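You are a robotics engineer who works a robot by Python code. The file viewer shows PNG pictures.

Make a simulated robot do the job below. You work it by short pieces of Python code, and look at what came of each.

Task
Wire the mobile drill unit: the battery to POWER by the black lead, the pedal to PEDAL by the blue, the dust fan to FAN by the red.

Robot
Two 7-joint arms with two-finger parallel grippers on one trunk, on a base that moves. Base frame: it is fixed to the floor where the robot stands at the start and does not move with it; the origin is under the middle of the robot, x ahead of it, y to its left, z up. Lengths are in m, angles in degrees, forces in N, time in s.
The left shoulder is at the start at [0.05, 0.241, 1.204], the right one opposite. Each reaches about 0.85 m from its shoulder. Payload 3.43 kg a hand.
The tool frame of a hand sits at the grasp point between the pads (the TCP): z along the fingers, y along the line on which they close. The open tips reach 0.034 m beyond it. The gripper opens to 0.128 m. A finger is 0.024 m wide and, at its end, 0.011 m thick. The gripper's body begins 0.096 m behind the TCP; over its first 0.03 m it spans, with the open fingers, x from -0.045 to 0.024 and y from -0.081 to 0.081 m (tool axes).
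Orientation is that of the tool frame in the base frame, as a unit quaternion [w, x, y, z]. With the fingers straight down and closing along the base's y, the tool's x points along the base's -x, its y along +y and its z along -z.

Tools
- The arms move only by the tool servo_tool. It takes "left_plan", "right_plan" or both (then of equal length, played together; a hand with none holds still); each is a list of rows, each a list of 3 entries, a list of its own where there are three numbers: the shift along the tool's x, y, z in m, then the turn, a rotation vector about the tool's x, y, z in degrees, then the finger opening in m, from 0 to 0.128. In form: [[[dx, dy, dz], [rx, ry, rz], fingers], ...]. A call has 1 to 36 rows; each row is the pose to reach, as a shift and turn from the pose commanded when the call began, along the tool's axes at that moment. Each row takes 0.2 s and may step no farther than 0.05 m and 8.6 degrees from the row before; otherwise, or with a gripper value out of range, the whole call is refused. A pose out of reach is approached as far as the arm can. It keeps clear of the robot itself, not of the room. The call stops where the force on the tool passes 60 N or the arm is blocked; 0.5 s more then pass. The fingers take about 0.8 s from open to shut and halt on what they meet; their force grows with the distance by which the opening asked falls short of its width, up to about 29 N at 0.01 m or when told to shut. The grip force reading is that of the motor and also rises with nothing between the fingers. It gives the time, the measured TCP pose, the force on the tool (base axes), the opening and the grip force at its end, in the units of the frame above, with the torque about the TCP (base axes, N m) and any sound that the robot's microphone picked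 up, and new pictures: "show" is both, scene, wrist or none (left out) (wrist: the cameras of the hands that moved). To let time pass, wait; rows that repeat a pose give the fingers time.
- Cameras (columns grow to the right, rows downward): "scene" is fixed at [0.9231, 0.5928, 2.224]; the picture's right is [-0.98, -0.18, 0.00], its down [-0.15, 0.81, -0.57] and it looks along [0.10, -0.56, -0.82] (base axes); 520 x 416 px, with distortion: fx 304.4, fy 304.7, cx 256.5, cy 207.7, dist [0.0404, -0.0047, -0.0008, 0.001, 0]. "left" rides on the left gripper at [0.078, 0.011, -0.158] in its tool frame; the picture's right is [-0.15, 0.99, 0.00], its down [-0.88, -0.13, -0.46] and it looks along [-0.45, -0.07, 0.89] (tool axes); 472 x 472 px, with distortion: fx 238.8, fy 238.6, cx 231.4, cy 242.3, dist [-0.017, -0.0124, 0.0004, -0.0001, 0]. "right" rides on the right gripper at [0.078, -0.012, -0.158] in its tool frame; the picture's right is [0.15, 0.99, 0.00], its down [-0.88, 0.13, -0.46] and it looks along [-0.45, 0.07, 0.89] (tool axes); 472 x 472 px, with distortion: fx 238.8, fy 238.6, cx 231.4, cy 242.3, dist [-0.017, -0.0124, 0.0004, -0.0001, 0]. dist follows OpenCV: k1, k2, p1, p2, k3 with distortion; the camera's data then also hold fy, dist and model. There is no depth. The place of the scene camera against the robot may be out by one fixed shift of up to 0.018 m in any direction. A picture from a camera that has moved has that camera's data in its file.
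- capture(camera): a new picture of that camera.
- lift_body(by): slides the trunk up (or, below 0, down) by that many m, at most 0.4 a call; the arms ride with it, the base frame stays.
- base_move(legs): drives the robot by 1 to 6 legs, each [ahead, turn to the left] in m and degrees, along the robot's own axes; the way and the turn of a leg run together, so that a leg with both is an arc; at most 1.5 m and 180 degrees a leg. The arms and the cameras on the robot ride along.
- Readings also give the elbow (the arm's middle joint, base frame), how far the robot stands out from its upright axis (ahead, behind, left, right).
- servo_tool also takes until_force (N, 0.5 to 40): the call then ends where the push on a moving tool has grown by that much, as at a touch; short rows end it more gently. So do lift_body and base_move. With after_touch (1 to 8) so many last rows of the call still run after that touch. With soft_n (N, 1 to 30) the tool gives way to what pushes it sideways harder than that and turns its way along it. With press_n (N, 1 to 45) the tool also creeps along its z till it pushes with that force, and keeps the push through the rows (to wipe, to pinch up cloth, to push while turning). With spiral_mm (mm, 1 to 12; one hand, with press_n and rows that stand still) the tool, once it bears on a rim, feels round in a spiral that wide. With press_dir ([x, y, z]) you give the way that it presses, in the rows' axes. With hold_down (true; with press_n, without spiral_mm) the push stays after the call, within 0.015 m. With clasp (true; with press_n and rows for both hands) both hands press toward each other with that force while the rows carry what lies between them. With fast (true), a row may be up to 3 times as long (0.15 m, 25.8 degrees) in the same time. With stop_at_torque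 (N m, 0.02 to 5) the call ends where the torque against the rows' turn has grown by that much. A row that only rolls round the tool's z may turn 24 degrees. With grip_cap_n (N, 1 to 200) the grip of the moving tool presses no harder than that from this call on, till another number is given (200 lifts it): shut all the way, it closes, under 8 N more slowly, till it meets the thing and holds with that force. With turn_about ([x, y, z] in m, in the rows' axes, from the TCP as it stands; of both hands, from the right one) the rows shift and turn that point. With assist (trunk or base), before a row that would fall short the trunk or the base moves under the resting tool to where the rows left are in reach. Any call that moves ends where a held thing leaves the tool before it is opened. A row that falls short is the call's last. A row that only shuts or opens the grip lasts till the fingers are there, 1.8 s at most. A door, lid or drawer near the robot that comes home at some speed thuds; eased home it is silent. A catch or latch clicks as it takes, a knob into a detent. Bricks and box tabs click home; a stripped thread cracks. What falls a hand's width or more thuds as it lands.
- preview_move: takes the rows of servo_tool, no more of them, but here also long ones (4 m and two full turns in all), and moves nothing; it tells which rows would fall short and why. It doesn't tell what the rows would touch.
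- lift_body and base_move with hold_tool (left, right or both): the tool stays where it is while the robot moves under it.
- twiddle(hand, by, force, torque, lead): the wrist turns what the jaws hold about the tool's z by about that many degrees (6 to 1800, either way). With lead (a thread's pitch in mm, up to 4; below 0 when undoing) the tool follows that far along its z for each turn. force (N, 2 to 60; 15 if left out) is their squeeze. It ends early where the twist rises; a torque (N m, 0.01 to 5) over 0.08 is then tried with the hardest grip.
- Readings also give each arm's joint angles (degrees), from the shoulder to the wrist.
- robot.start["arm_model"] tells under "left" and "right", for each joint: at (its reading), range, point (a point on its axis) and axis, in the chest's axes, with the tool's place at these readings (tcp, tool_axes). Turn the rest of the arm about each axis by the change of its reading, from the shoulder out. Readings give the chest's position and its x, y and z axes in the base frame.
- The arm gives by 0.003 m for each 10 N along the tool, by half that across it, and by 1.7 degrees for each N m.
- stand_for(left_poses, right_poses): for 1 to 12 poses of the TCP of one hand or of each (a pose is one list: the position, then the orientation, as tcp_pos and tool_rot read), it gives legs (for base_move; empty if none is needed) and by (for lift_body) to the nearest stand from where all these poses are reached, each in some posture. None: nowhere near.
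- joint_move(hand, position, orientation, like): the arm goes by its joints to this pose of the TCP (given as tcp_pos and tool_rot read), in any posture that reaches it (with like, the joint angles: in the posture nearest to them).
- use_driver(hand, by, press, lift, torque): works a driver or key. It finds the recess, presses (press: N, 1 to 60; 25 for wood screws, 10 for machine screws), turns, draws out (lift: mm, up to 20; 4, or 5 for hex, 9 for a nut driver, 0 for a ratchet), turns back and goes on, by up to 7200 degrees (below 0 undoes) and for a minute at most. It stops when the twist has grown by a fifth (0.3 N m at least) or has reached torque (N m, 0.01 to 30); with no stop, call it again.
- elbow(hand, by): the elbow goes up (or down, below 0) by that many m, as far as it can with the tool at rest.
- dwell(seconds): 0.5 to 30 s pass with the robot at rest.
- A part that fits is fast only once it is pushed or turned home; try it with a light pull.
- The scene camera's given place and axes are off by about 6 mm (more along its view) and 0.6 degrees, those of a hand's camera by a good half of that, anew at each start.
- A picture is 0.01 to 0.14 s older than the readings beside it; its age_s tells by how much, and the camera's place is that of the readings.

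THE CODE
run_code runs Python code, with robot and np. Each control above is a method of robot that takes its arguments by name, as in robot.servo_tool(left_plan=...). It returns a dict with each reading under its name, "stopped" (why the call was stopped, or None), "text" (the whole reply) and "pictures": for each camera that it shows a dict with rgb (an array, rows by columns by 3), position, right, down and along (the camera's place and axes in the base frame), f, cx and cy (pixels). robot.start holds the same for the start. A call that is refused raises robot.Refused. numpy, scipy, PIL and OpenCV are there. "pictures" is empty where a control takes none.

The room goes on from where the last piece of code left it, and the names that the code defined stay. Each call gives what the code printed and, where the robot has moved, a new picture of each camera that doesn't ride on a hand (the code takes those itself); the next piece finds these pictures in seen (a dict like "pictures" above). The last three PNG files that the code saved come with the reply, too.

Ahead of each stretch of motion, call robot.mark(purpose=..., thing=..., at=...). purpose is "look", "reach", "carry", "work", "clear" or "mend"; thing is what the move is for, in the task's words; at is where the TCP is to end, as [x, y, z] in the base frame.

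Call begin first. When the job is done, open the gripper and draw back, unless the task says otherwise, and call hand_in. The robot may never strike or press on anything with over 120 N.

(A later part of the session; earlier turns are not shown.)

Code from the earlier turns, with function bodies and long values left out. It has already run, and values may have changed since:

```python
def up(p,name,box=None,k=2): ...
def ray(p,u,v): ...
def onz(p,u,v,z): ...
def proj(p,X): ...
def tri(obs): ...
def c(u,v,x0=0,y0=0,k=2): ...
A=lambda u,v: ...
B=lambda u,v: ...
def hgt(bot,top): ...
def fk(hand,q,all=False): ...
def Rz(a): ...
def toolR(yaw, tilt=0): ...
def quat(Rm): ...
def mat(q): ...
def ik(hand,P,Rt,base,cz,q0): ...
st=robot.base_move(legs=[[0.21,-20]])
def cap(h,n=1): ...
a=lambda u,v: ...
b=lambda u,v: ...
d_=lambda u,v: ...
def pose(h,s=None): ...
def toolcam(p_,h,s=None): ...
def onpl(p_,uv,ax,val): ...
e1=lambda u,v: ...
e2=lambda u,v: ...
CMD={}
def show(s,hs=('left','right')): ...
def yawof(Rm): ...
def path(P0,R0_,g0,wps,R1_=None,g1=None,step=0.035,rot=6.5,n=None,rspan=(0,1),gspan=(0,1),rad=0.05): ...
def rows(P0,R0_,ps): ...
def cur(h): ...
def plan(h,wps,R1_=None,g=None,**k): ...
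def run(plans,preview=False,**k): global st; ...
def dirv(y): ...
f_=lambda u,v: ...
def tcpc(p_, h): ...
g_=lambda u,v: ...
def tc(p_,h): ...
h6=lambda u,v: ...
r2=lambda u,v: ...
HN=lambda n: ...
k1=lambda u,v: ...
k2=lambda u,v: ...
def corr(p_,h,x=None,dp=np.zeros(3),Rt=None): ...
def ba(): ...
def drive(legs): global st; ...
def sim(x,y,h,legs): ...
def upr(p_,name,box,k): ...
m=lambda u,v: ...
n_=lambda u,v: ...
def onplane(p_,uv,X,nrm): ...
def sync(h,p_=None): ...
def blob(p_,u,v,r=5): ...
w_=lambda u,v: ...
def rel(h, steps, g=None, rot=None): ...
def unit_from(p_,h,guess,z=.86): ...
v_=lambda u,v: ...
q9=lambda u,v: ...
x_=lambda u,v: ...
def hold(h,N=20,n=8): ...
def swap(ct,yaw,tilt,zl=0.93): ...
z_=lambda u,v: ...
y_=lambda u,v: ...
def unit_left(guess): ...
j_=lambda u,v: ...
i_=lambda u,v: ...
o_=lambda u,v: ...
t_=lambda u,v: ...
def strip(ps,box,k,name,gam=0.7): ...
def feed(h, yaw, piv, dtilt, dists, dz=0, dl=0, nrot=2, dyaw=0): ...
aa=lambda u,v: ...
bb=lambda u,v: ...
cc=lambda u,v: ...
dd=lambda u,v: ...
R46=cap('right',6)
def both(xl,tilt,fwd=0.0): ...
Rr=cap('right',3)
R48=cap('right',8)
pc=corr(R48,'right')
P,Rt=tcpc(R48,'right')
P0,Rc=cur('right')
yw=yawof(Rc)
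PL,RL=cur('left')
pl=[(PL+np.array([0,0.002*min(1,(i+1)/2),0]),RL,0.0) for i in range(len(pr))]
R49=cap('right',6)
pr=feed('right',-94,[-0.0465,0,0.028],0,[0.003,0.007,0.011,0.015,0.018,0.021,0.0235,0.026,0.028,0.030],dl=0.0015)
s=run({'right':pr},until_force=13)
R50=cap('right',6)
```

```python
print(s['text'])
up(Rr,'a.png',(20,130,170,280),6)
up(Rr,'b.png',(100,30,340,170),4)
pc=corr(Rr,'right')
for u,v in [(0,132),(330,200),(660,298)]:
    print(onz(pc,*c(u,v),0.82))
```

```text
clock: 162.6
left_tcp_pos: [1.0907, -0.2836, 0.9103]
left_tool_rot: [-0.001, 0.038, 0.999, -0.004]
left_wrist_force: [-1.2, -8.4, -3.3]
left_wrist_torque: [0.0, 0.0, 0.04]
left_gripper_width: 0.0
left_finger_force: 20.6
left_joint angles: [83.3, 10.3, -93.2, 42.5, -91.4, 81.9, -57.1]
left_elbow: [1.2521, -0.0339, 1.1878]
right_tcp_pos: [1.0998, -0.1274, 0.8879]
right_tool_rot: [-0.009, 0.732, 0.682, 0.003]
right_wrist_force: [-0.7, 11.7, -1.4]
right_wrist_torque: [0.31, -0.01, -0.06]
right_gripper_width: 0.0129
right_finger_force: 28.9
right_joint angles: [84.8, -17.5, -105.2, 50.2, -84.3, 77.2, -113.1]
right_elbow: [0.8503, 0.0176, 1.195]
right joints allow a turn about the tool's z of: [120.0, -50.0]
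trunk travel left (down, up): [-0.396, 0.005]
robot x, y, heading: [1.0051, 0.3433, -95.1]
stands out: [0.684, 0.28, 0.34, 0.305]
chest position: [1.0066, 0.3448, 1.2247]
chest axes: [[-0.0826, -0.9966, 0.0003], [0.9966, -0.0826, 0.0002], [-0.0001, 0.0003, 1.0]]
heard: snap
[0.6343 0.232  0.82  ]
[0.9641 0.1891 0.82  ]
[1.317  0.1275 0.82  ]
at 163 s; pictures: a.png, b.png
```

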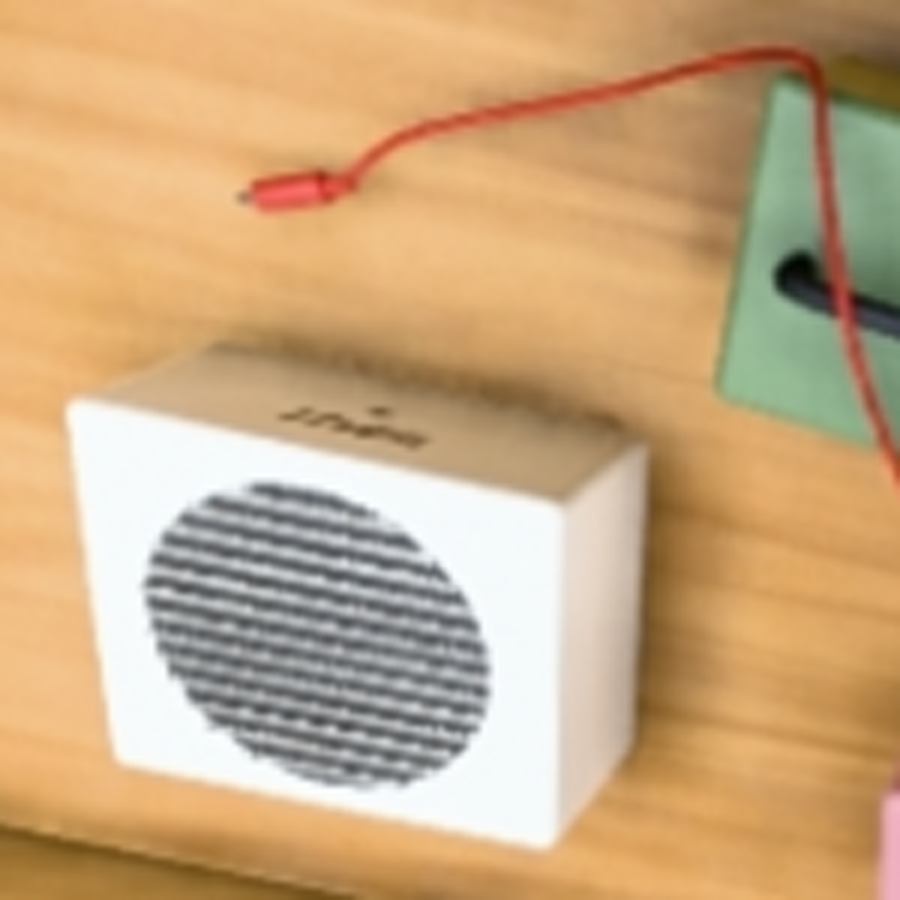

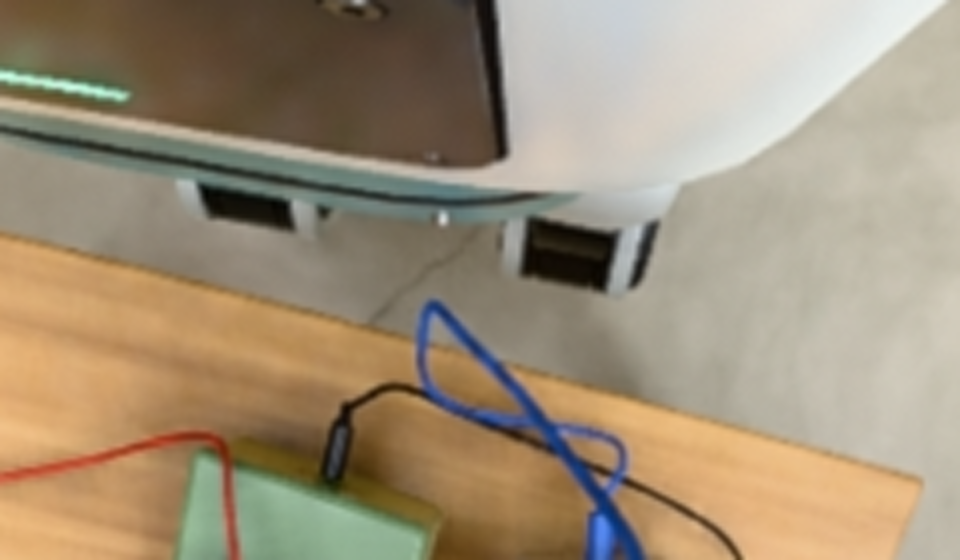

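```python
pc=corr(Rr,'right')
sh=onz(pc,*c(254,196,20,130,6),0.8255); tl=onz(pc,*c(328,187,20,130,6),0.8255); print(sh,tl,np.degrees(np.arctan2(*(sh-tl)[1::-1])))
print('socket',onz(pc,*c(380,411,20,130,6),0.86))
for u,v in [(68,400),(565,503),(555,848),(118,760)]: print(onz(pc,*c(u,v,20,130,6),0.90))
def arc(b,legs):
    x,y,h=b
    for a,t in legs:
        n=20
        for i in range(n):
            h+=t/n/2; x+=a/n*np.cos(np.radians(h)); y+=a/n*np.sin(np.radians(h)); h+=t/n/2
    return (x,y,h)
b0=(1.0051,0.3433,-95.1)
qL=np.array(st['left_joint angles']); qR=np.array(st['right_joint angles'])
yr=-172
G=sh-0.017*dirv(yr); G[2]=0.855
for legs in [[],[[0,-10]],[[-0.03,-15]],[[-0.05,-20]],[[-0.05,-30]],[[-0.1,-30]]]:
    b=arc(b0,legs); out=[]
    for cz in (1.22,1.15):
        r1_=ik('right',G,toolR(yr),b,cz,qR); r1b=ik('right',G+[0,0,0.1],toolR(yr),b,cz,qR); r2_=ik('right',[0.79,0.01,0.888],toolR(-99),b,cz,qR)
        ls=[]
        for tilt in (0,-15,-30,15,30):
            Rt=toolR(-9,tilt); ls.append(round(ik('left',np.array([0.764,-0.19,0.866])-Rt@[0,0,.034],Rt,b,cz,qL)[1],2))
        print(legs,np.round(b,3),cz,round(r1_[1],2),np.round(r1_[0]),round(r1b[1],2),round(r2_[1],2),ls)
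```

```text
[0.7319 0.0502 0.8255] [0.7607 0.0555 0.8255] -169.533075511506
socket [ 0.7858 -0.0175  0.86  ]
[ 0.7014 -0.0082  0.9   ]
[ 0.87   -0.0318  0.9   ]
[ 0.8462 -0.1788  0.9   ]
[ 0.6793 -0.1537  0.9   ]
[] [  1.005   0.343 -95.1  ] 1.22 0.0 [  80.   60. -108.  130. -112.   74.  -29.] 0.0 0.0 [np.float64(5.35), np.float64(2.16), np.float64(0.0), np.float64(8.98), np.float64(12.8)]
[] [  1.005   0.343 -95.1  ] 1.15 0.0 [  91.   62. -105.  135. -100.   80.  -29.] 0.0 0.0 [np.float64(5.05), np.float64(1.76), np.float64(0.0), np.float64(8.71), np.float64(12.53)]
[[0, -10]] [   1.005    0.343 -105.1  ] 1.22 0.0 [  83.   45. -109.  122. -107.   72.  -33.] 0.0 0.0 [np.float64(1.68), np.float64(0.0), np.float64(0.0), np.float64(5.19), np.float64(8.96)]
[[0, -10]] [   1.005    0.343 -105.1  ] 1.15 0.0 [  94.   47. -107.  126.  -96.   77.  -34.] 0.0 0.0 [np.float64(1.35), np.float64(0.0), np.float64(0.0), np.float64(4.88), np.float64(8.62)]
[[-0.03, -15]] [   1.012    0.372 -110.1  ] 1.22 0.0 [  85.   36. -109.  111. -102.   71.  -41.] 0.0 0.0 [np.float64(1.57), np.float64(0.0), np.float64(0.0), np.float64(4.76), np.float64(8.31)]
[[-0.03, -15]] [   1.012    0.372 -110.1  ] 1.15 0.0 [  96.   37. -108.  115.  -92.   75.  -41.] 0.0 0.0 [np.float64(1.21), np.float64(0.0), np.float64(0.0), np.float64(4.41), np.float64(7.9)]
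[[-0.05, -20]] [   1.018    0.391 -115.1  ] 1.22 0.0 [  87.   27. -110.  101.  -97.   70.  -47.] 0.0 0.0 [np.float64(1.31), np.float64(0.0), np.float64(0.0), np.float64(4.26), np.float64(7.59)]
[[-0.05, -20]] [   1.018    0.391 -115.1  ] 1.15 0.0 [  96.   29. -108.  105.  -89.   74.  -48.] 0.0 0.0 [np.float64(0.95), np.float64(0.0), np.float64(0.0), np.float64(3.88), np.float64(7.14)]
[[-0.05, -30]] [   1.022    0.39  -125.1  ] 1.22 0.0 [  87.   14. -110.   91.  -94.   70.  -55.] 0.0 0.0 [np.float64(0.0), np.float64(0.0), np.float64(0.0), np.float64(1.66), np.float64(4.9)]
[[-0.05, -30]] [   1.022    0.39  -125.1  ] 1.15 0.0 [  95.   16. -107.   95.  -86.   74.  -55.] 0.0 0.0 [np.float64(0.0), np.float64(0.0), np.float64(0.0), np.float64(1.25), np.float64(4.38)]
[[-0.1, -30]] [   1.039    0.436 -125.1  ] 1.22 0.0 [  87.    9. -110.   77.  -89.   70.  -65.] 0.0 0.0 [np.float64(1.54), np.float64(0.0), np.float64(0.0), np.float64(4.39), np.float64(7.49)]
[[-0.1, -30]] [   1.039    0.436 -125.1  ] 1.15 0.0 [  94.   11. -107.   81.  -83.   75.  -64.] 0.0 0.0 [np.float64(1.18), np.float64(0.0), np.float64(0.0), np.float64(4.0), np.float64(7.0)]
at 163 s; pictures: none, as the robot has not moved
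```

```python
P0,Rc=cur('right')
robot.mark(purpose='clear',thing='blue lead plug in PEDAL',at=[1.10,-0.11,0.99])
b=-dirv(-94)*0.007
s=run({'right':[(P0+b*0.6,Rc,0.0),(P0+b,Rc,0.0),(P0+b,Rc,0.028)]})
print(s['left_wrist_force'])
R51=cap('right',3); sync('right',R51); sync('left'); print(CMD)
up(R51,'a.png',(150,170,330,310),5)
G=sh-0.017*dirv(-169.5); G[2]=0.93
RtL=toolR(-8.7,-30); tipL=np.array([0.762,-0.200,0.935])
def go1():
    P0,_=cur('right'); PL,_=cur('left')
    pr=plan('right',[P0+[0.001,0.008,0.115],[0.88,0.0,1.02],G],toolR(-169.5),g=0.024,step=0.036,rspan=(0.2,0.97),gspan=(0.3,0.8),rad=0.06)
    pl=plan('left',[PL+[-0.001,-0.008,0.095],[0.87,-0.235,1.01],tipL-RtL@[0,0,.034]],RtL,n=len(pr),rspan=(0.15,0.8),rad=0.05)
    return {'right':pr,'left':pl}
run(go1(),preview=True)
```

```text
stopped: None t 163.7
right [1.0997, -0.1274, 0.8896] yaw -94.1 [0.0, 0.732, 0.681, -0.002] F [0.4, -1.3, -0.9] T [-0.02, 0.01, 0.01] w 0.0279 g 0.0 q [85.4, -16.6, -105.4, 52.7, -85.2, 76.2, -111.3]
["right joints allow a turn about the tool's z of: [200.0, -60.0]", 'robot x, y, heading: [1.0051, 0.3433, -95.1]']
[-0.5, -3.5, -0.2]
{'right': (array([ 1.0999, -0.1277,  0.8895]), array([[ 0.0721,  0.9974, -0.0029],
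       [ 0.9974, -0.0721, -0.0027],
       [-0.0029, -0.0027, -1.    ]])), 'left': (array([ 1.0897, -0.2832,  0.9107]), array([[-0.9971,  0.076 , -0.0002],
       [ 0.076 ,  0.9971, -0.004 ],
       [-0.0002, -0.004 , -1.    ]]))}
19 left hand would fall short: row 19 (row 19: the arm would meet the robot's body; short by 0.009 m and 0.0 degrees; no clear posture reaches the last pose from here; it does with the base 0.2 m ahead and 0.0 to the left and the trunk moved by -0.3; with assist the robot looks for a place from which the rows are in reach)
at 164 s; pictures: scene, a.png
```

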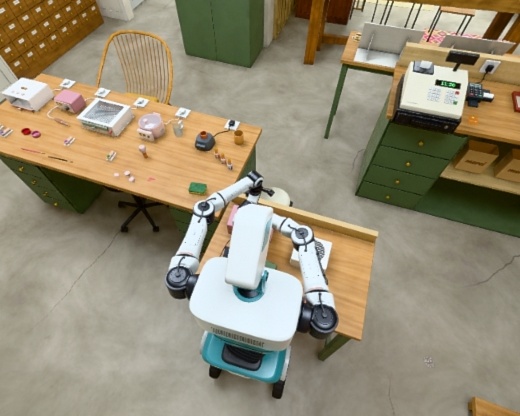

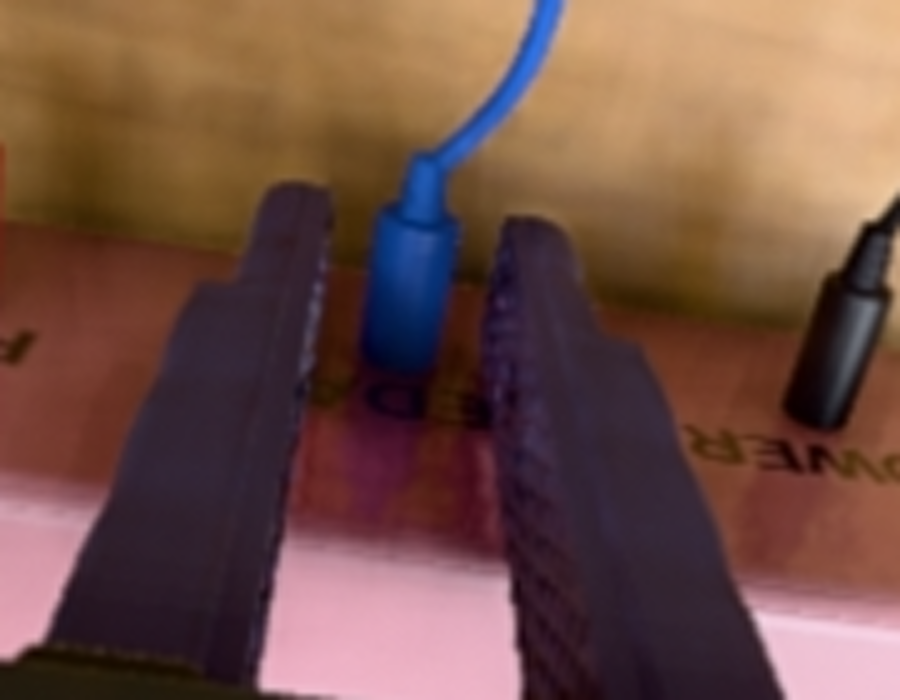

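```python
def go1(tilt=-30,tip=(0.762,-0.200,0.935),yl=-8.7,endR=None,yR=-169.5,down=None):
    RtL=toolR(yl,tilt)
    P0,_=cur('right'); PL,_=cur('left')
    pr=plan('right',[P0+[0.001,0.008,0.115],[0.88,0.0,1.02],G if endR is None else endR],toolR(yR),g=0.024,step=0.036,rspan=(0.2,0.97),gspan=(0.3,0.8),rad=0.06)
    T=np.array(tip)-RtL@[0,0,.034]
    pl=plan('left',[PL+[-0.001,-0.008,0.095],[0.87,-0.235,1.01],T],RtL,n=len(pr),rspan=(0.15,0.8),rad=0.05)
    if down is not None:
        pl+= [(T+np.array(down)*f,RtL,0.0) for f in (0.3,0.6,1)]
    return {'right':pr,'left':pl}
for tilt in (-30,-38,-45):
    print(tilt,'ins'); run(go1(tilt,endR=[0.789,0.0,0.888],yR=-99,down=[0,0.019,-0.061]),preview=True)
    print(tilt,'grasp'); run(go1(tilt,down=[0,0.019,-0.061]),preview=True)
```

```text
-30 ins
20 left hand would fall short: row 17, 18, 19 (row 17: the arm would meet the robot's body; short by 0.006 m and 0.0 degrees; the last pose is in reach with the trunk moved by -0.1 m; with assist the robot looks for a place from which the rows are in reach)
-30 grasp
22 left hand would fall short: row 19 (row 19: the arm would meet the robot's body; short by 0.009 m and 0.0 degrees; the last pose is in reach with the trunk moved by -0.1 m; with assist the robot looks for a place from which the rows are in reach)
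-38 ins
20 every row is in reach
-38 grasp
22 every row is in reach
-45 ins
20 every row is in reach
-45 grasp
22 every row is in reach
at 164 s; pictures: scene
```

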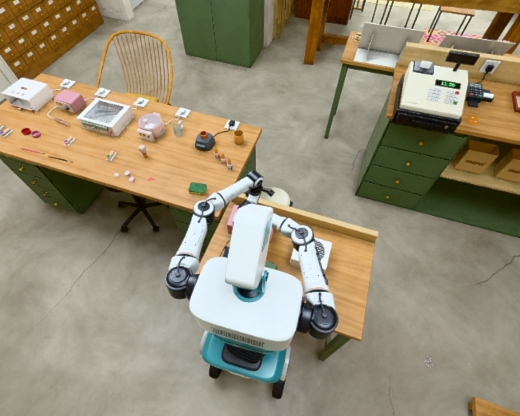

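```python
pl_=go1(-40)
run(pl_,preview=True)
robot.mark(purpose='reach',thing='red lead plug',at=[float(G[0]),float(G[1]),0.855])
s=run(pl_)
R52=cap('right',4); L52=cap('left',3)
up(R52,'a.png'); up(R52,'b.png',(190,150,290,260),8); up(L52,'c.png')
```

```text
19 every row is in reach
stopped: None t 168.0
right [0.7485, 0.0526, 0.9299] yaw -169.6 [0.0, 0.996, 0.091, 0.001] F [0.0, 0.1, 0.2] T [0.01, 0.0, 0.01] w 0.0247 g 0.1 q [103.1, 61.2, -118.4, 135.2, -97.6, 73.6, -31.7]
left [0.7825, -0.2023, 0.9602] yaw -8.5 [-0.341, 0.071, 0.937, 0.029] F [-1.6, -0.1, -0.2] T [0.0, -0.02, -0.01] w 0.0 g 20.3 q [76.6, -10.9, -76.2, 33.3, -76.9, 64.5, -59.4]
["left joints allow a turn about the tool's z of: [110.0, -230.0]", "right joints allow a turn about the tool's z of: [200.0, -140.0]", 'robot x, y, heading: [1.0051, 0.3433, -95.1]']
at 168 s; pictures: scene, a.png, b.png, c.png
```

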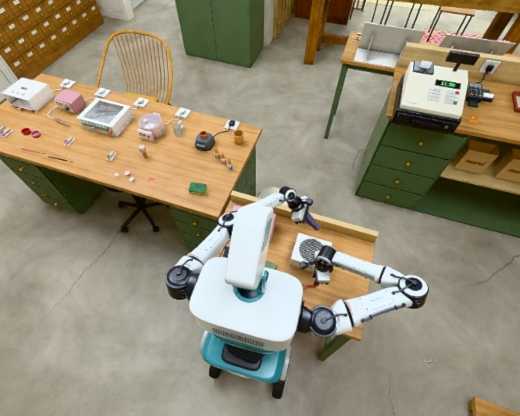

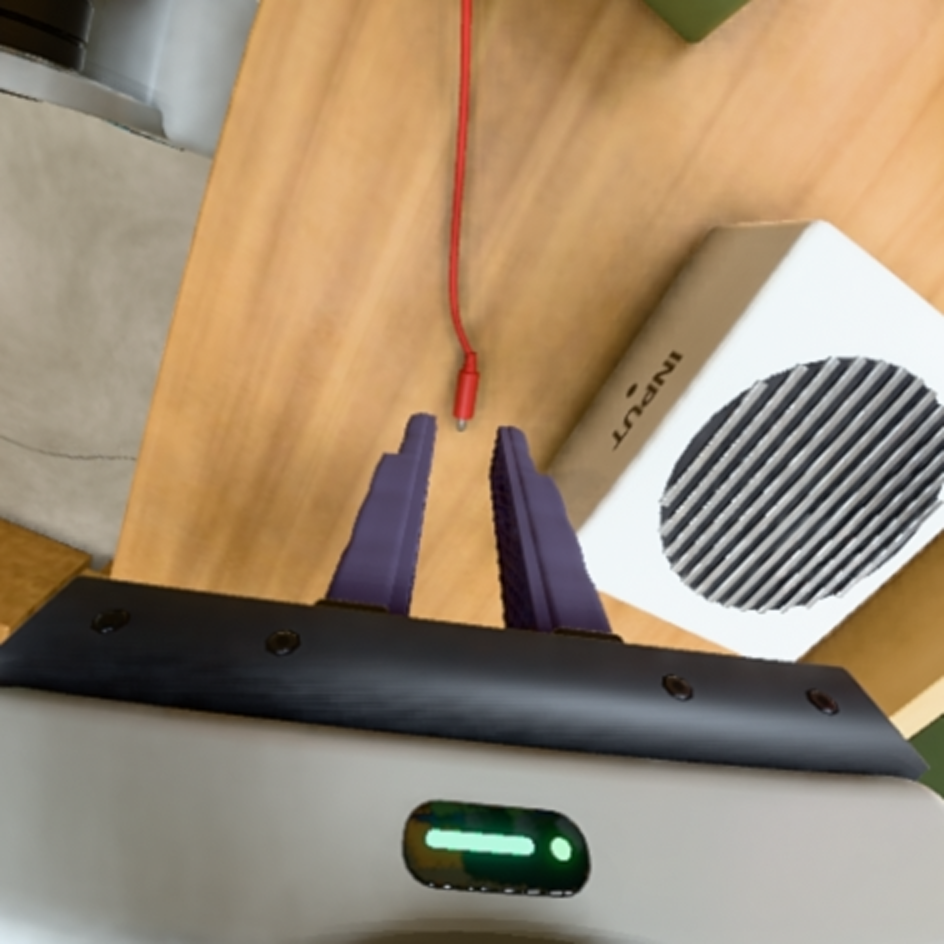

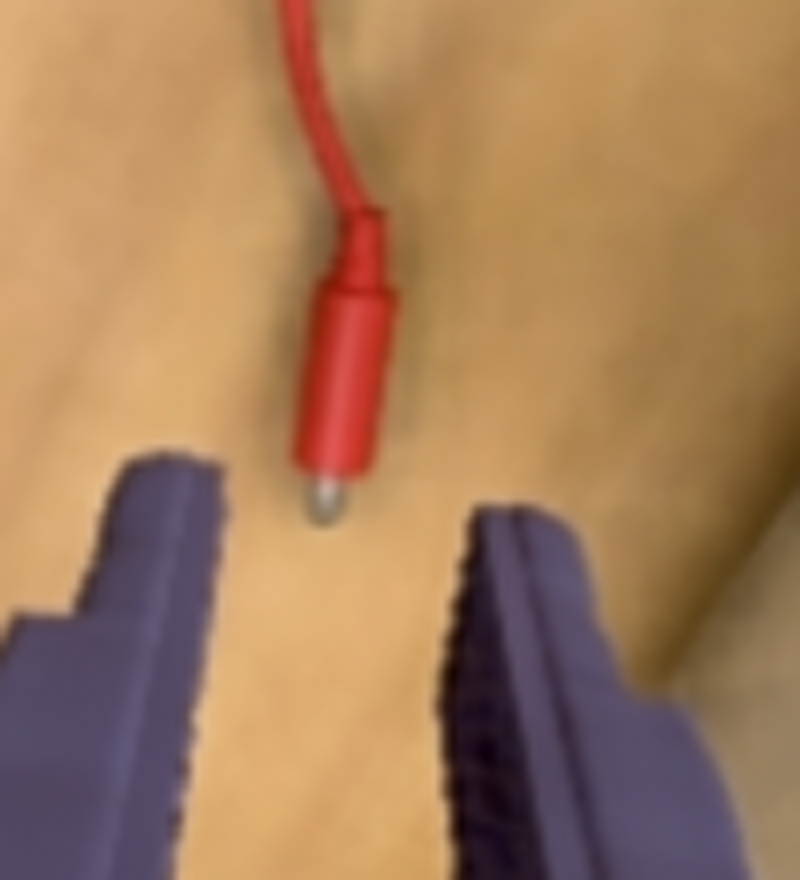

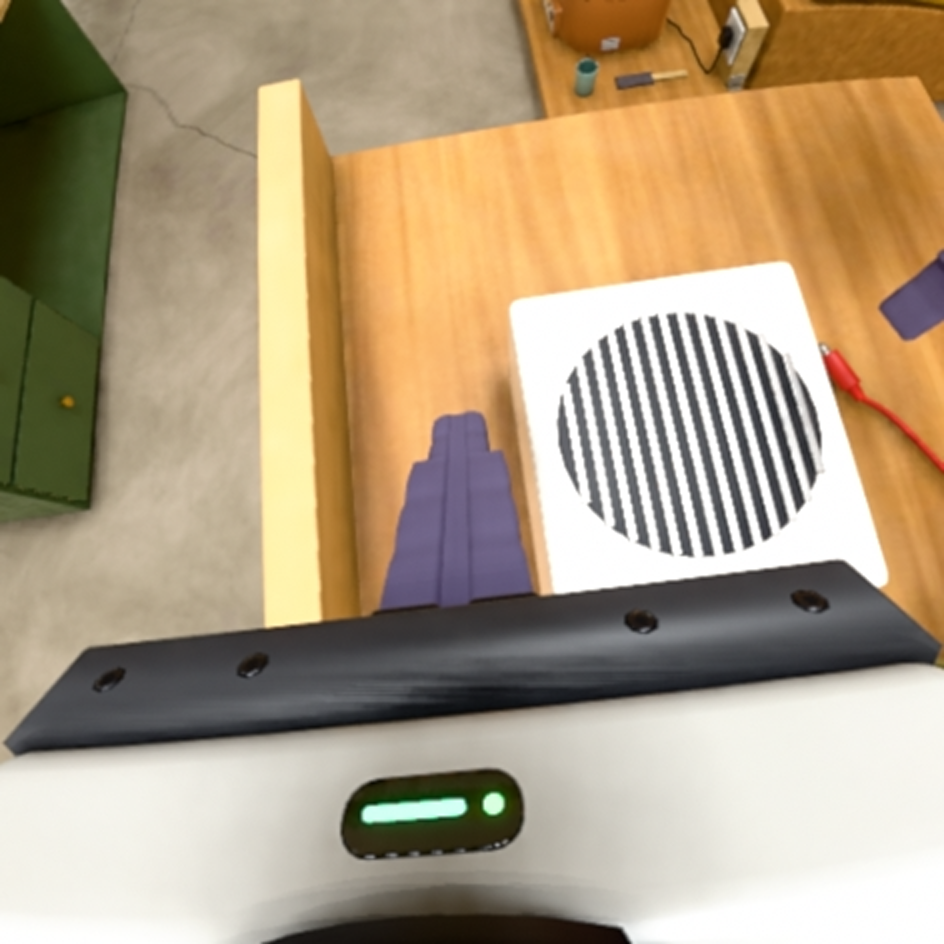

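```python
pc=corr(R52,'right'); m=lambda u,v:c(u,v,190,150,8)
sh=onz(pc,*m(332,466),0.8255); tl=onz(pc,*m(358,289),0.8255); tp=onz(pc,*m(323,522),0.8255); print(sh,tl,tp,np.degrees(np.arctan2(*(sh-tl)[1::-1])))
uv=blob(R52,*c(632,389),4); print(uv,'socket',onz(pc,*uv,0.86))
FL=onz(pc,*c(820,221),0.90); FR=onz(pc,*c(580,535),0.90); print(FL,FR,np.degrees(np.arctan2(*(FL-FR)[1::-1])))
pl=corr(L52,'left')
A=[onz(pl,*c(u,v),0.90) for u,v in [(510,303),(552,590),(792,262),(890,585)]]
print(np.array(A)); print(np.degrees(np.arctan2(*(A[1]-A[0])[1::-1])),np.degrees(np.arctan2(*(A[3]-A[2])[1::-1])))
print(tcpc(R52,'right')[0],tcpc(L52,'left')[0],CMD)
```

```text
[0.7357 0.0486 0.8255] [0.7608 0.0536 0.8255] [0.7272 0.047  0.8255] -168.75263009493142
(np.float64(315.3899960922235), np.float64(194.7417936694021)) socket [ 0.7864 -0.0204  0.86  ]
[ 0.8685 -0.0374  0.9   ] [ 0.7233 -0.0138  0.9   ] -9.247808732584522
[[ 0.6835 -0.155   0.9   ]
 [ 0.8322 -0.1789  0.9   ]
 [ 0.7061 -0.0082  0.9   ]
 [ 0.8705 -0.0343  0.9   ]]
-9.143610542337184 -9.009908211079258
[0.7465 0.0515 0.9317] [ 0.7831 -0.2028  0.9606] {'right': (array([0.7486, 0.0533, 0.93  ]), array([[ 0.9833,  0.1822, -0.    ],
       [ 0.1822, -0.9833, -0.    ],
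       [-0.    ,  0.    , -1.    ]])), 'left': (array([ 0.7836, -0.2033,  0.961 ]), array([[-0.7572,  0.1513, -0.6354],
       [ 0.1159,  0.9885,  0.0972],
       [ 0.6428, -0.    , -0.766 ]]))}
at 168 s; pictures: none, as the robot has not moved
```

```python
SF=np.array([0.7864,-0.0204,0.86]); yf=-99.1
Pc=tcpc(R52,'right')[0]; G=sh-0.017*dirv(-168.8); G=G+(CMD['right'][0]-Pc); G[2]=0.8553
pr=plan('right',[G+[0,0,0.03],G],toolR(-168.8),n=7,rspan=(0,0.6),rad=0.02)
RtL=toolR(-9.1,-40); B=np.array([0.7628,-0.1677,0.879])-0.005*dirv(-9.1)
tipf=lambda gap,z=0.879:np.r_[(B+(0.011+gap)*dirv(yf))[:2],z]-RtL@[0,0,.034]
pl=plan('left',[tipf(0.014,0.885),tipf(0.003)],RtL,n=7,rad=0.02)
print(G,tipf(0.003))
run({'right':pr,'left':pl},preview=True)
s=run({'right':pr,'left':pl})
R53=cap('right',4); L53=cap('left',3)
up(R53,'a.png',(190,170,280,280),8); up(L53,'b.png',(150,100,400,330),4)
pc=corr(R53,'right'); P,Rt=tcpc(R53,'right'); print(P)
for x in (-0.026,-0.017,0.0085): print(x,proj(pc,P+Rt@np.array([x,0,0.0298])))
```

```text
[0.7544 0.0537 0.8553] [ 0.7772 -0.1842  0.905 ]
7 every row is in reach
stopped: None t 170.1
right [0.7527, 0.0532, 0.8551] yaw -168.9 [-0.001, 0.995, 0.097, 0.0] F [-0.5, 0.1, 0.3] T [-0.03, -0.02, -0.01] w 0.0247 g 0.1 q [91.3, 56.2, -122.4, 129.8, -110.6, 66.1, -28.1]
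left [0.7769, -0.1835, 0.9052] yaw -8.8 [-0.341, 0.073, 0.937, 0.028] F [-0.3, -2.2, 0.7] T [-0.01, -0.07, -0.05] w 0.0 g 20.7 q [70.7, -11.0, -78.3, 34.7, -78.7, 59.2, -60.7]
["left joints allow a turn about the tool's z of: [110.0, -230.0]", "right joints allow a turn about the tool's z of: [200.0, -150.0]", 'robot x, y, heading: [1.0051, 0.3433, -95.1]']
[0.752  0.0513 0.8544]
-0.026 [[226.9535 251.2899]]
-0.017 [[228.4272 242.3174]]
0.0085 [[232.9298 214.9101]]
at 170 s; pictures: scene, a.png, b.png
```

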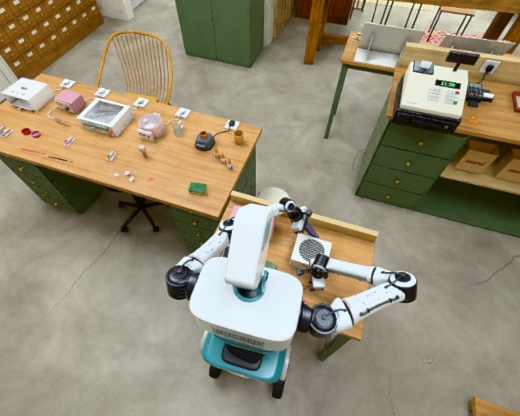

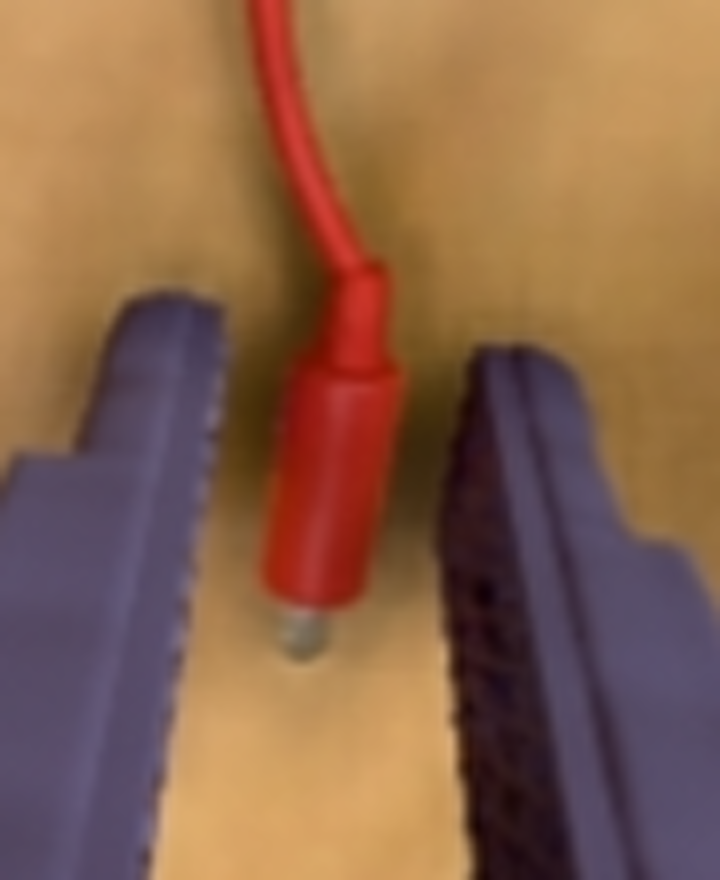

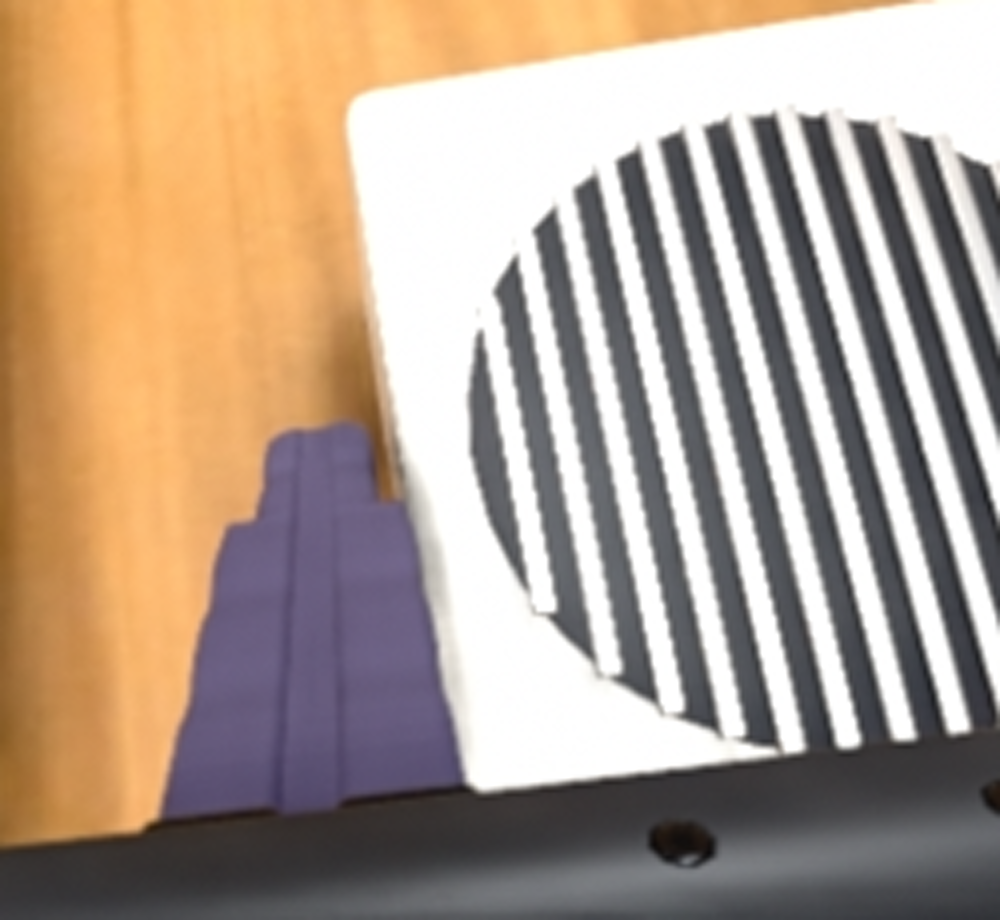

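```python
P0,Rc=cur('right')
s=run({'right':[(P0,Rc,0.0),(P0,Rc,0.0)]})
print(s['left_wrist_force'],s['left_wrist_torque'])
R54=cap('right',4); L54=cap('left',4)
strip([R53,R54],(210,196,250,260),11,'a.png'); up(L54,'b.png')
pl=corr(L54,'left'); print(tcpc(L54,'left')[0])
```

```text
stopped: None t 171.0
right [0.7527, 0.0532, 0.8551] yaw -168.9 [-0.002, 0.995, 0.097, 0.0] F [-1.2, 0.4, 0.8] T [0.05, 0.01, 0.0] w 0.0108 g 28.8 q [91.3, 56.2, -122.4, 129.8, -110.5, 66.1, -28.1]
["right joints allow a turn about the tool's z of: [200.0, -150.0]", 'robot x, y, heading: [1.0051, 0.3433, -95.1]']
[-0.6, -2.4, 0.4] [0.03, -0.02, -0.02]
[ 0.7761 -0.1852  0.9037]
at 171 s; pictures: scene, a.png, b.png
```

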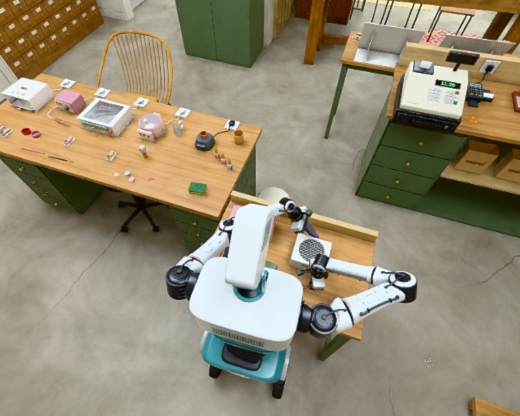

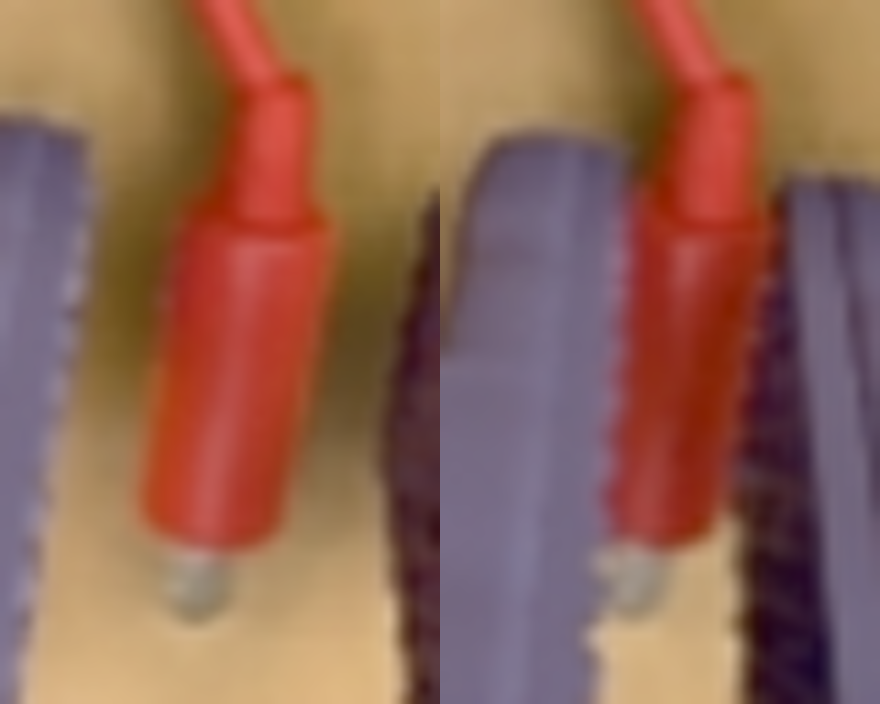

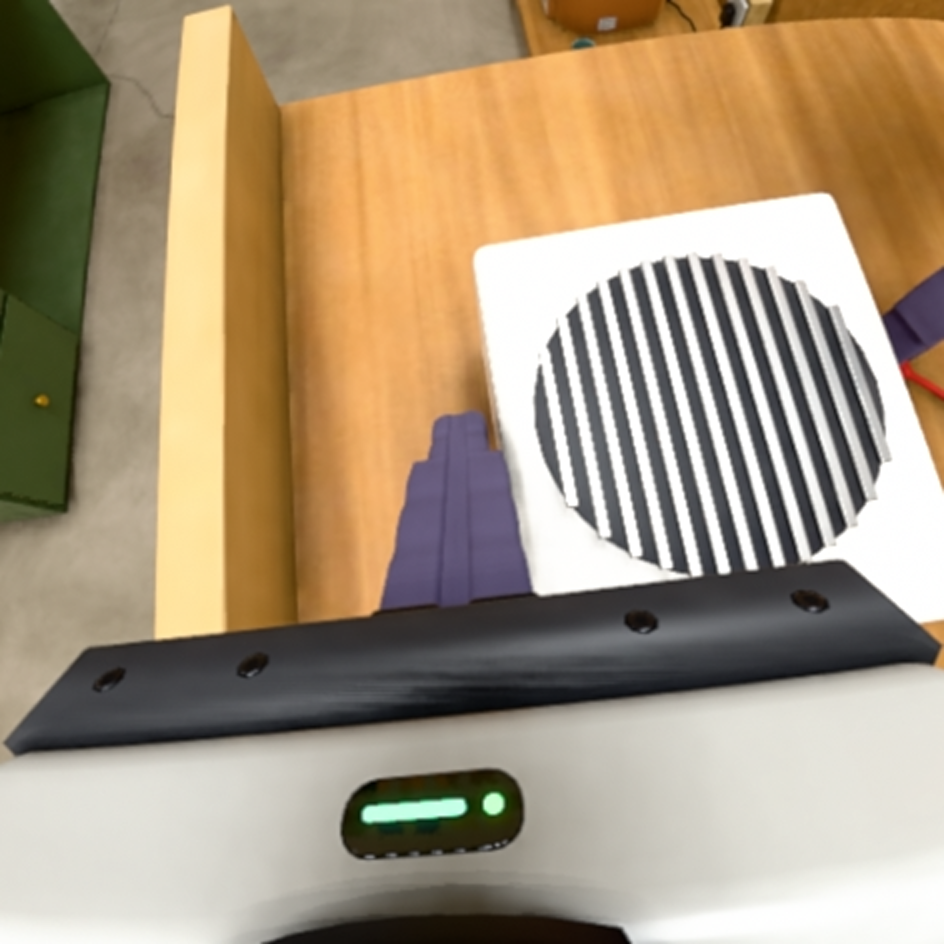

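```python
pl=corr(L54,'left'); P,Rt=tcpc(L54,'left')
A=[onz(pl,*c(u,v),0.90) for u,v in [(473,248),(484,340),(492,405),(830,192),(944,495)]]
for a in A: print(a,Rt.T@(a-P))
strip([L54],(205,190,275,305),8,'a.png',gam=1.6)
for x in (0.012,-0.012):
    for z in (0.034,0.0,-0.008,-0.02):
        print(x,z,(P+Rt@[x,0.011,z]),proj(pl,P+Rt@[x,0.011,z]),proj(pl,P+Rt@[x,0.018,z]))
```

```text
[ 0.683  -0.1549  0.9   ] [0.0716 0.0155 0.065 ]
[ 0.7251 -0.1624  0.9   ] [0.0389 0.0146 0.0375]
[ 0.7524 -0.1671  0.9   ] [0.0177 0.0142 0.0197]
[ 0.7048 -0.0097  0.9   ] [0.0722 0.1624 0.0656]
[ 0.8308 -0.0274  0.9   ] [-0.0251  0.1643 -0.0163]
0.012 0.034 [ 0.7471 -0.1695  0.8854] [[241.8021 204.1281]] [[250.2032 202.903 ]]
0.012 0.0 [ 0.7688 -0.1729  0.9114] [[243.7661 219.3855]] [[253.6976 217.9792]]
0.012 -0.008 [ 0.7738 -0.1737  0.9175] [[244.3358 223.8147]] [[254.7117 222.3582]]
0.012 -0.02 [ 0.7815 -0.1749  0.9267] [[245.2917 231.2503]] [[256.4139 229.712 ]]
-0.012 0.034 [ 0.7653 -0.1723  0.8699] [[245.4022 230.2406]] [[253.3761 229.1355]]
-0.012 0.0 [ 0.7869 -0.1757  0.8959] [[247.8543 249.0164]] [[257.1911 247.7708]]
-0.012 -0.008 [ 0.792  -0.1765  0.9021] [[248.5565 254.3987]] [[258.2841 253.1155]]
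-0.012 -0.02 [ 0.7996 -0.1777  0.9112] [[249.7257 263.366 ]] [[260.1046 262.0225]]
at 171 s; pictures: a.png
```

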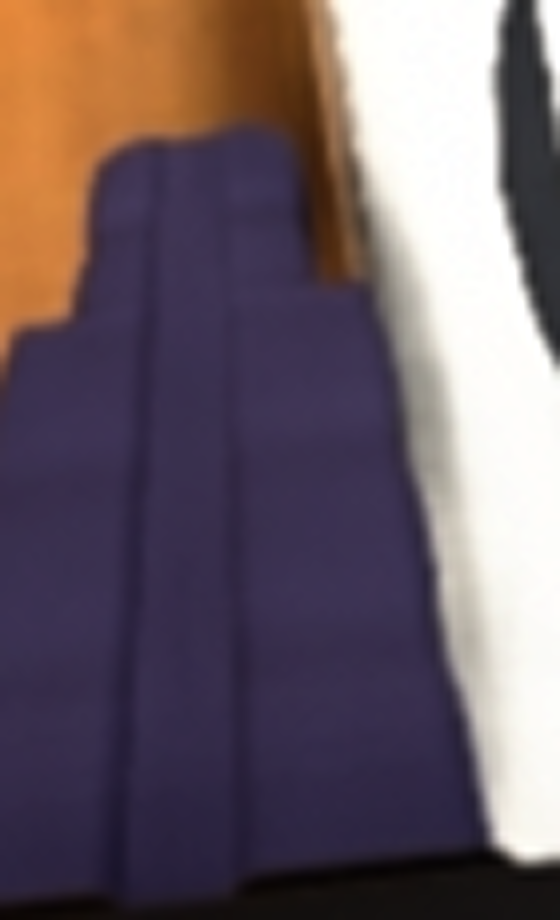

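```python
P0,Rc=cur('right')
Pp=SF-(0.028+0.012)*dirv(yf)+[0,0,0.028]
pr=plan('right',[P0+[0.004,0,0.036],Pp+[-0.004,0.012,0.003],Pp],toolR(yf),n=13,rspan=(0.12,0.92),rad=0.025)
PL,RL=cur('left')
pl=plan('left',[PL+[0,0,0.005],PL+[0,0,0.005]+0.002*dirv(yf+180)],n=6,rad=0.001)
robot.mark(purpose='carry',thing='red lead plug to the dust fan INPUT',at=[float(v) for v in Pp])
run({'right':pr,'left':pl},preview=True)
s=run({'right':pr,'left':pl})
R55=cap('right',8); L55=cap('left',3)
up(R55,'a.png'); strip([R54,R55],(208,196,248,280),11,'b.png'); up(L55,'c.png',(150,100,400,330),3)
pc=corr(R55,'right'); P,Rt=tcpc(R55,'right'); print(P,proj(pc,SF))
for x in (-0.0187,-0.028,-0.035,-0.04,-0.045): print(x,proj(pc,P+Rt@np.array([x,0,0.0285])))
```

```text
13 every row is in reach
stopped: None t 173.9
right [0.7921, 0.0192, 0.8865] yaw -98.9 [-0.002, 0.76, 0.65, 0.0] F [-0.4, -0.1, 0.1] T [0.0, 0.03, 0.0] w 0.0108 g 29.3 q [100.2, 45.6, -122.8, 125.7, -99.3, 65.4, -95.8]
left [0.7788, -0.181, 0.9099] yaw -8.8 [-0.341, 0.073, 0.937, 0.029] F [-0.3, 0.1, 0.2] T [-0.01, 0.0, -0.01] w 0.0 g 20.9 q [71.3, -9.2, -78.7, 38.5, -79.1, 59.3, -58.2]
["left joints allow a turn about the tool's z of: [110.0, -230.0]", "right joints allow a turn about the tool's z of: [270.0, -70.0]", 'robot x, y, heading: [1.0051, 0.3433, -95.1]']
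[0.7915 0.0176 0.8867] [[225.9522 264.9864]]
-0.0187 [[228.1302 244.716 ]]
-0.028 [[226.6123 253.9523]]
-0.035 [[225.5087 260.6679]]
-0.04 [[224.7401 265.3456]]
-0.045 [[223.9873 269.9271]]
at 174 s; pictures: scene, a.png, b.png, c.png
```

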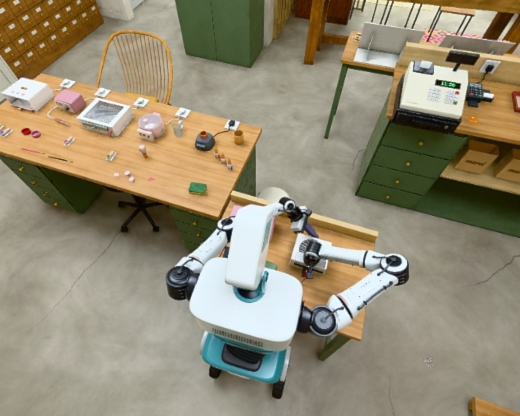

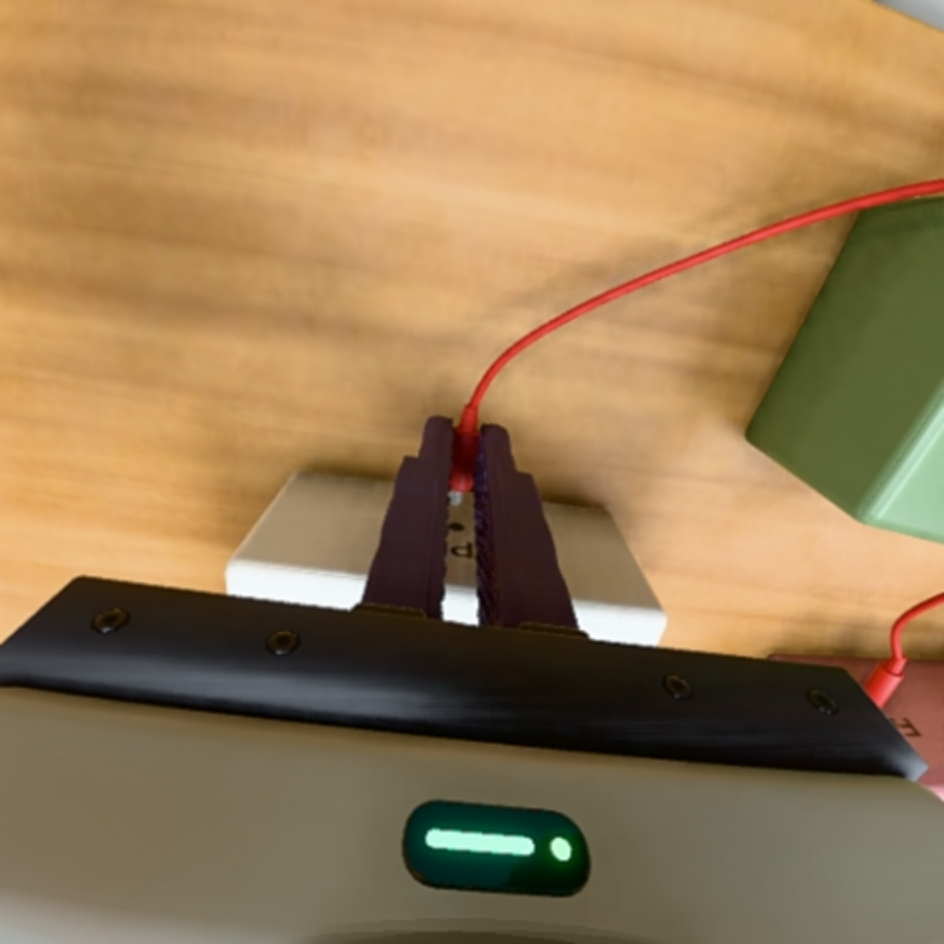

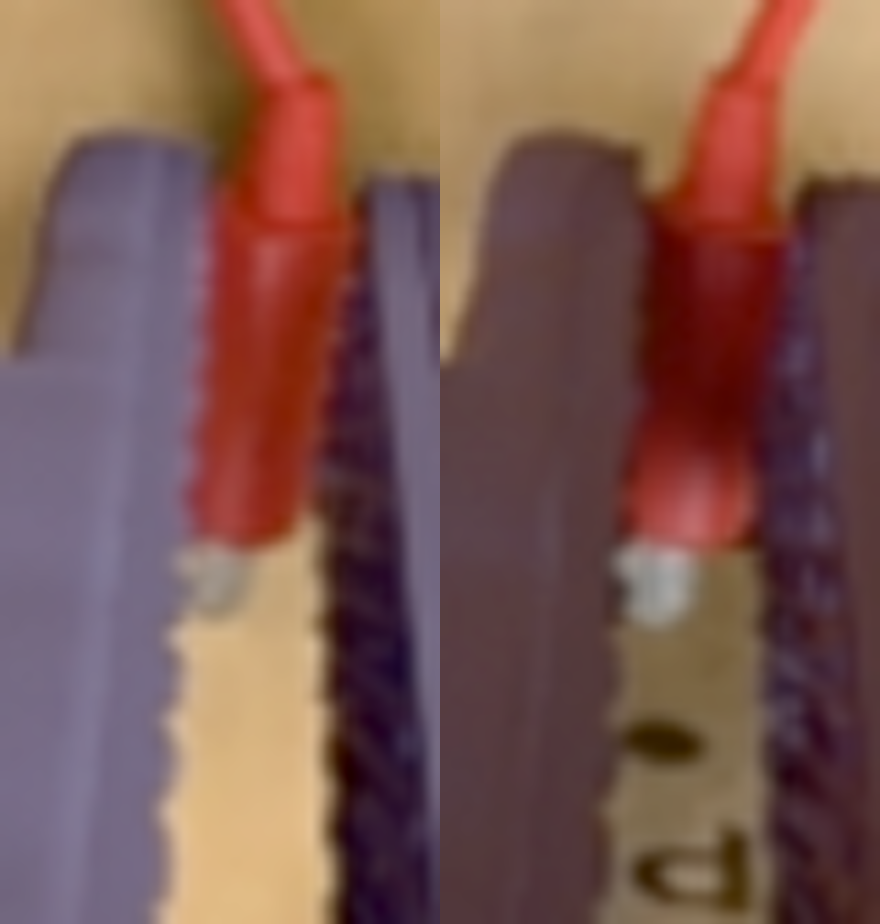

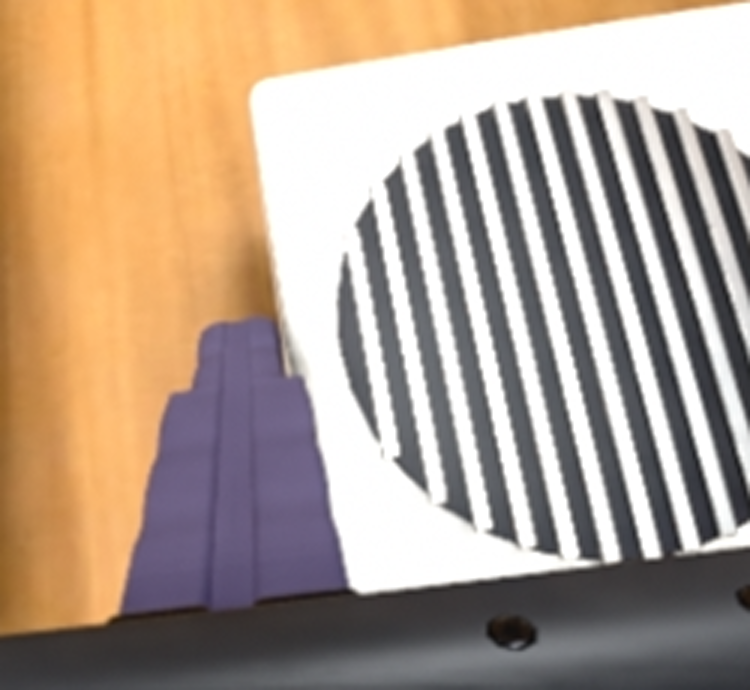

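```python
pr=feed('right',yf,[-0.027,0,0.028],0,[0.002,0.005,0.008,0.0105,0.013,0.0155,0.018],dz=0.0019,dl=0.0024)
robot.mark(purpose='work',thing='red lead plug into the dust fan INPUT',at=[float(v) for v in cur('right')[0]+dirv(yf)*0.021])
s=run({'right':pr},until_force=5)
print(s['left_wrist_force'])
R56=cap('right',8)
strip([R55,R56],(208,196,248,280),11,'b.png'); print(tcpc(R56,'right')[0])
```

```text
stopped: stopped in row 6 (right hand): the force on the tool changed by as much as was asked; the commanded pose now lies on the row's line, as far along as the tool got t 175.7
right [0.7932, 0.0068, 0.8877] yaw -98.9 [-0.002, 0.76, 0.65, 0.0] F [-0.2, 0.5, 0.6] T [0.0, -0.02, 0.0] w 0.0108 g 28.9 q [100.1, 44.8, -122.0, 123.5, -97.9, 65.6, -97.4]
["right joints allow a turn about the tool's z of: [270.0, -70.0]", 'robot x, y, heading: [1.0051, 0.3433, -95.1]', "stopped in row 6 (right hand): the force on the tool changed by as much as was asked; the commanded pose now lies on the row's line, as far along as the tool got"]
[-0.7, 1.1, -0.4]
[0.7925 0.008  0.8888]
at 176 s; pictures: scene, b.png
```

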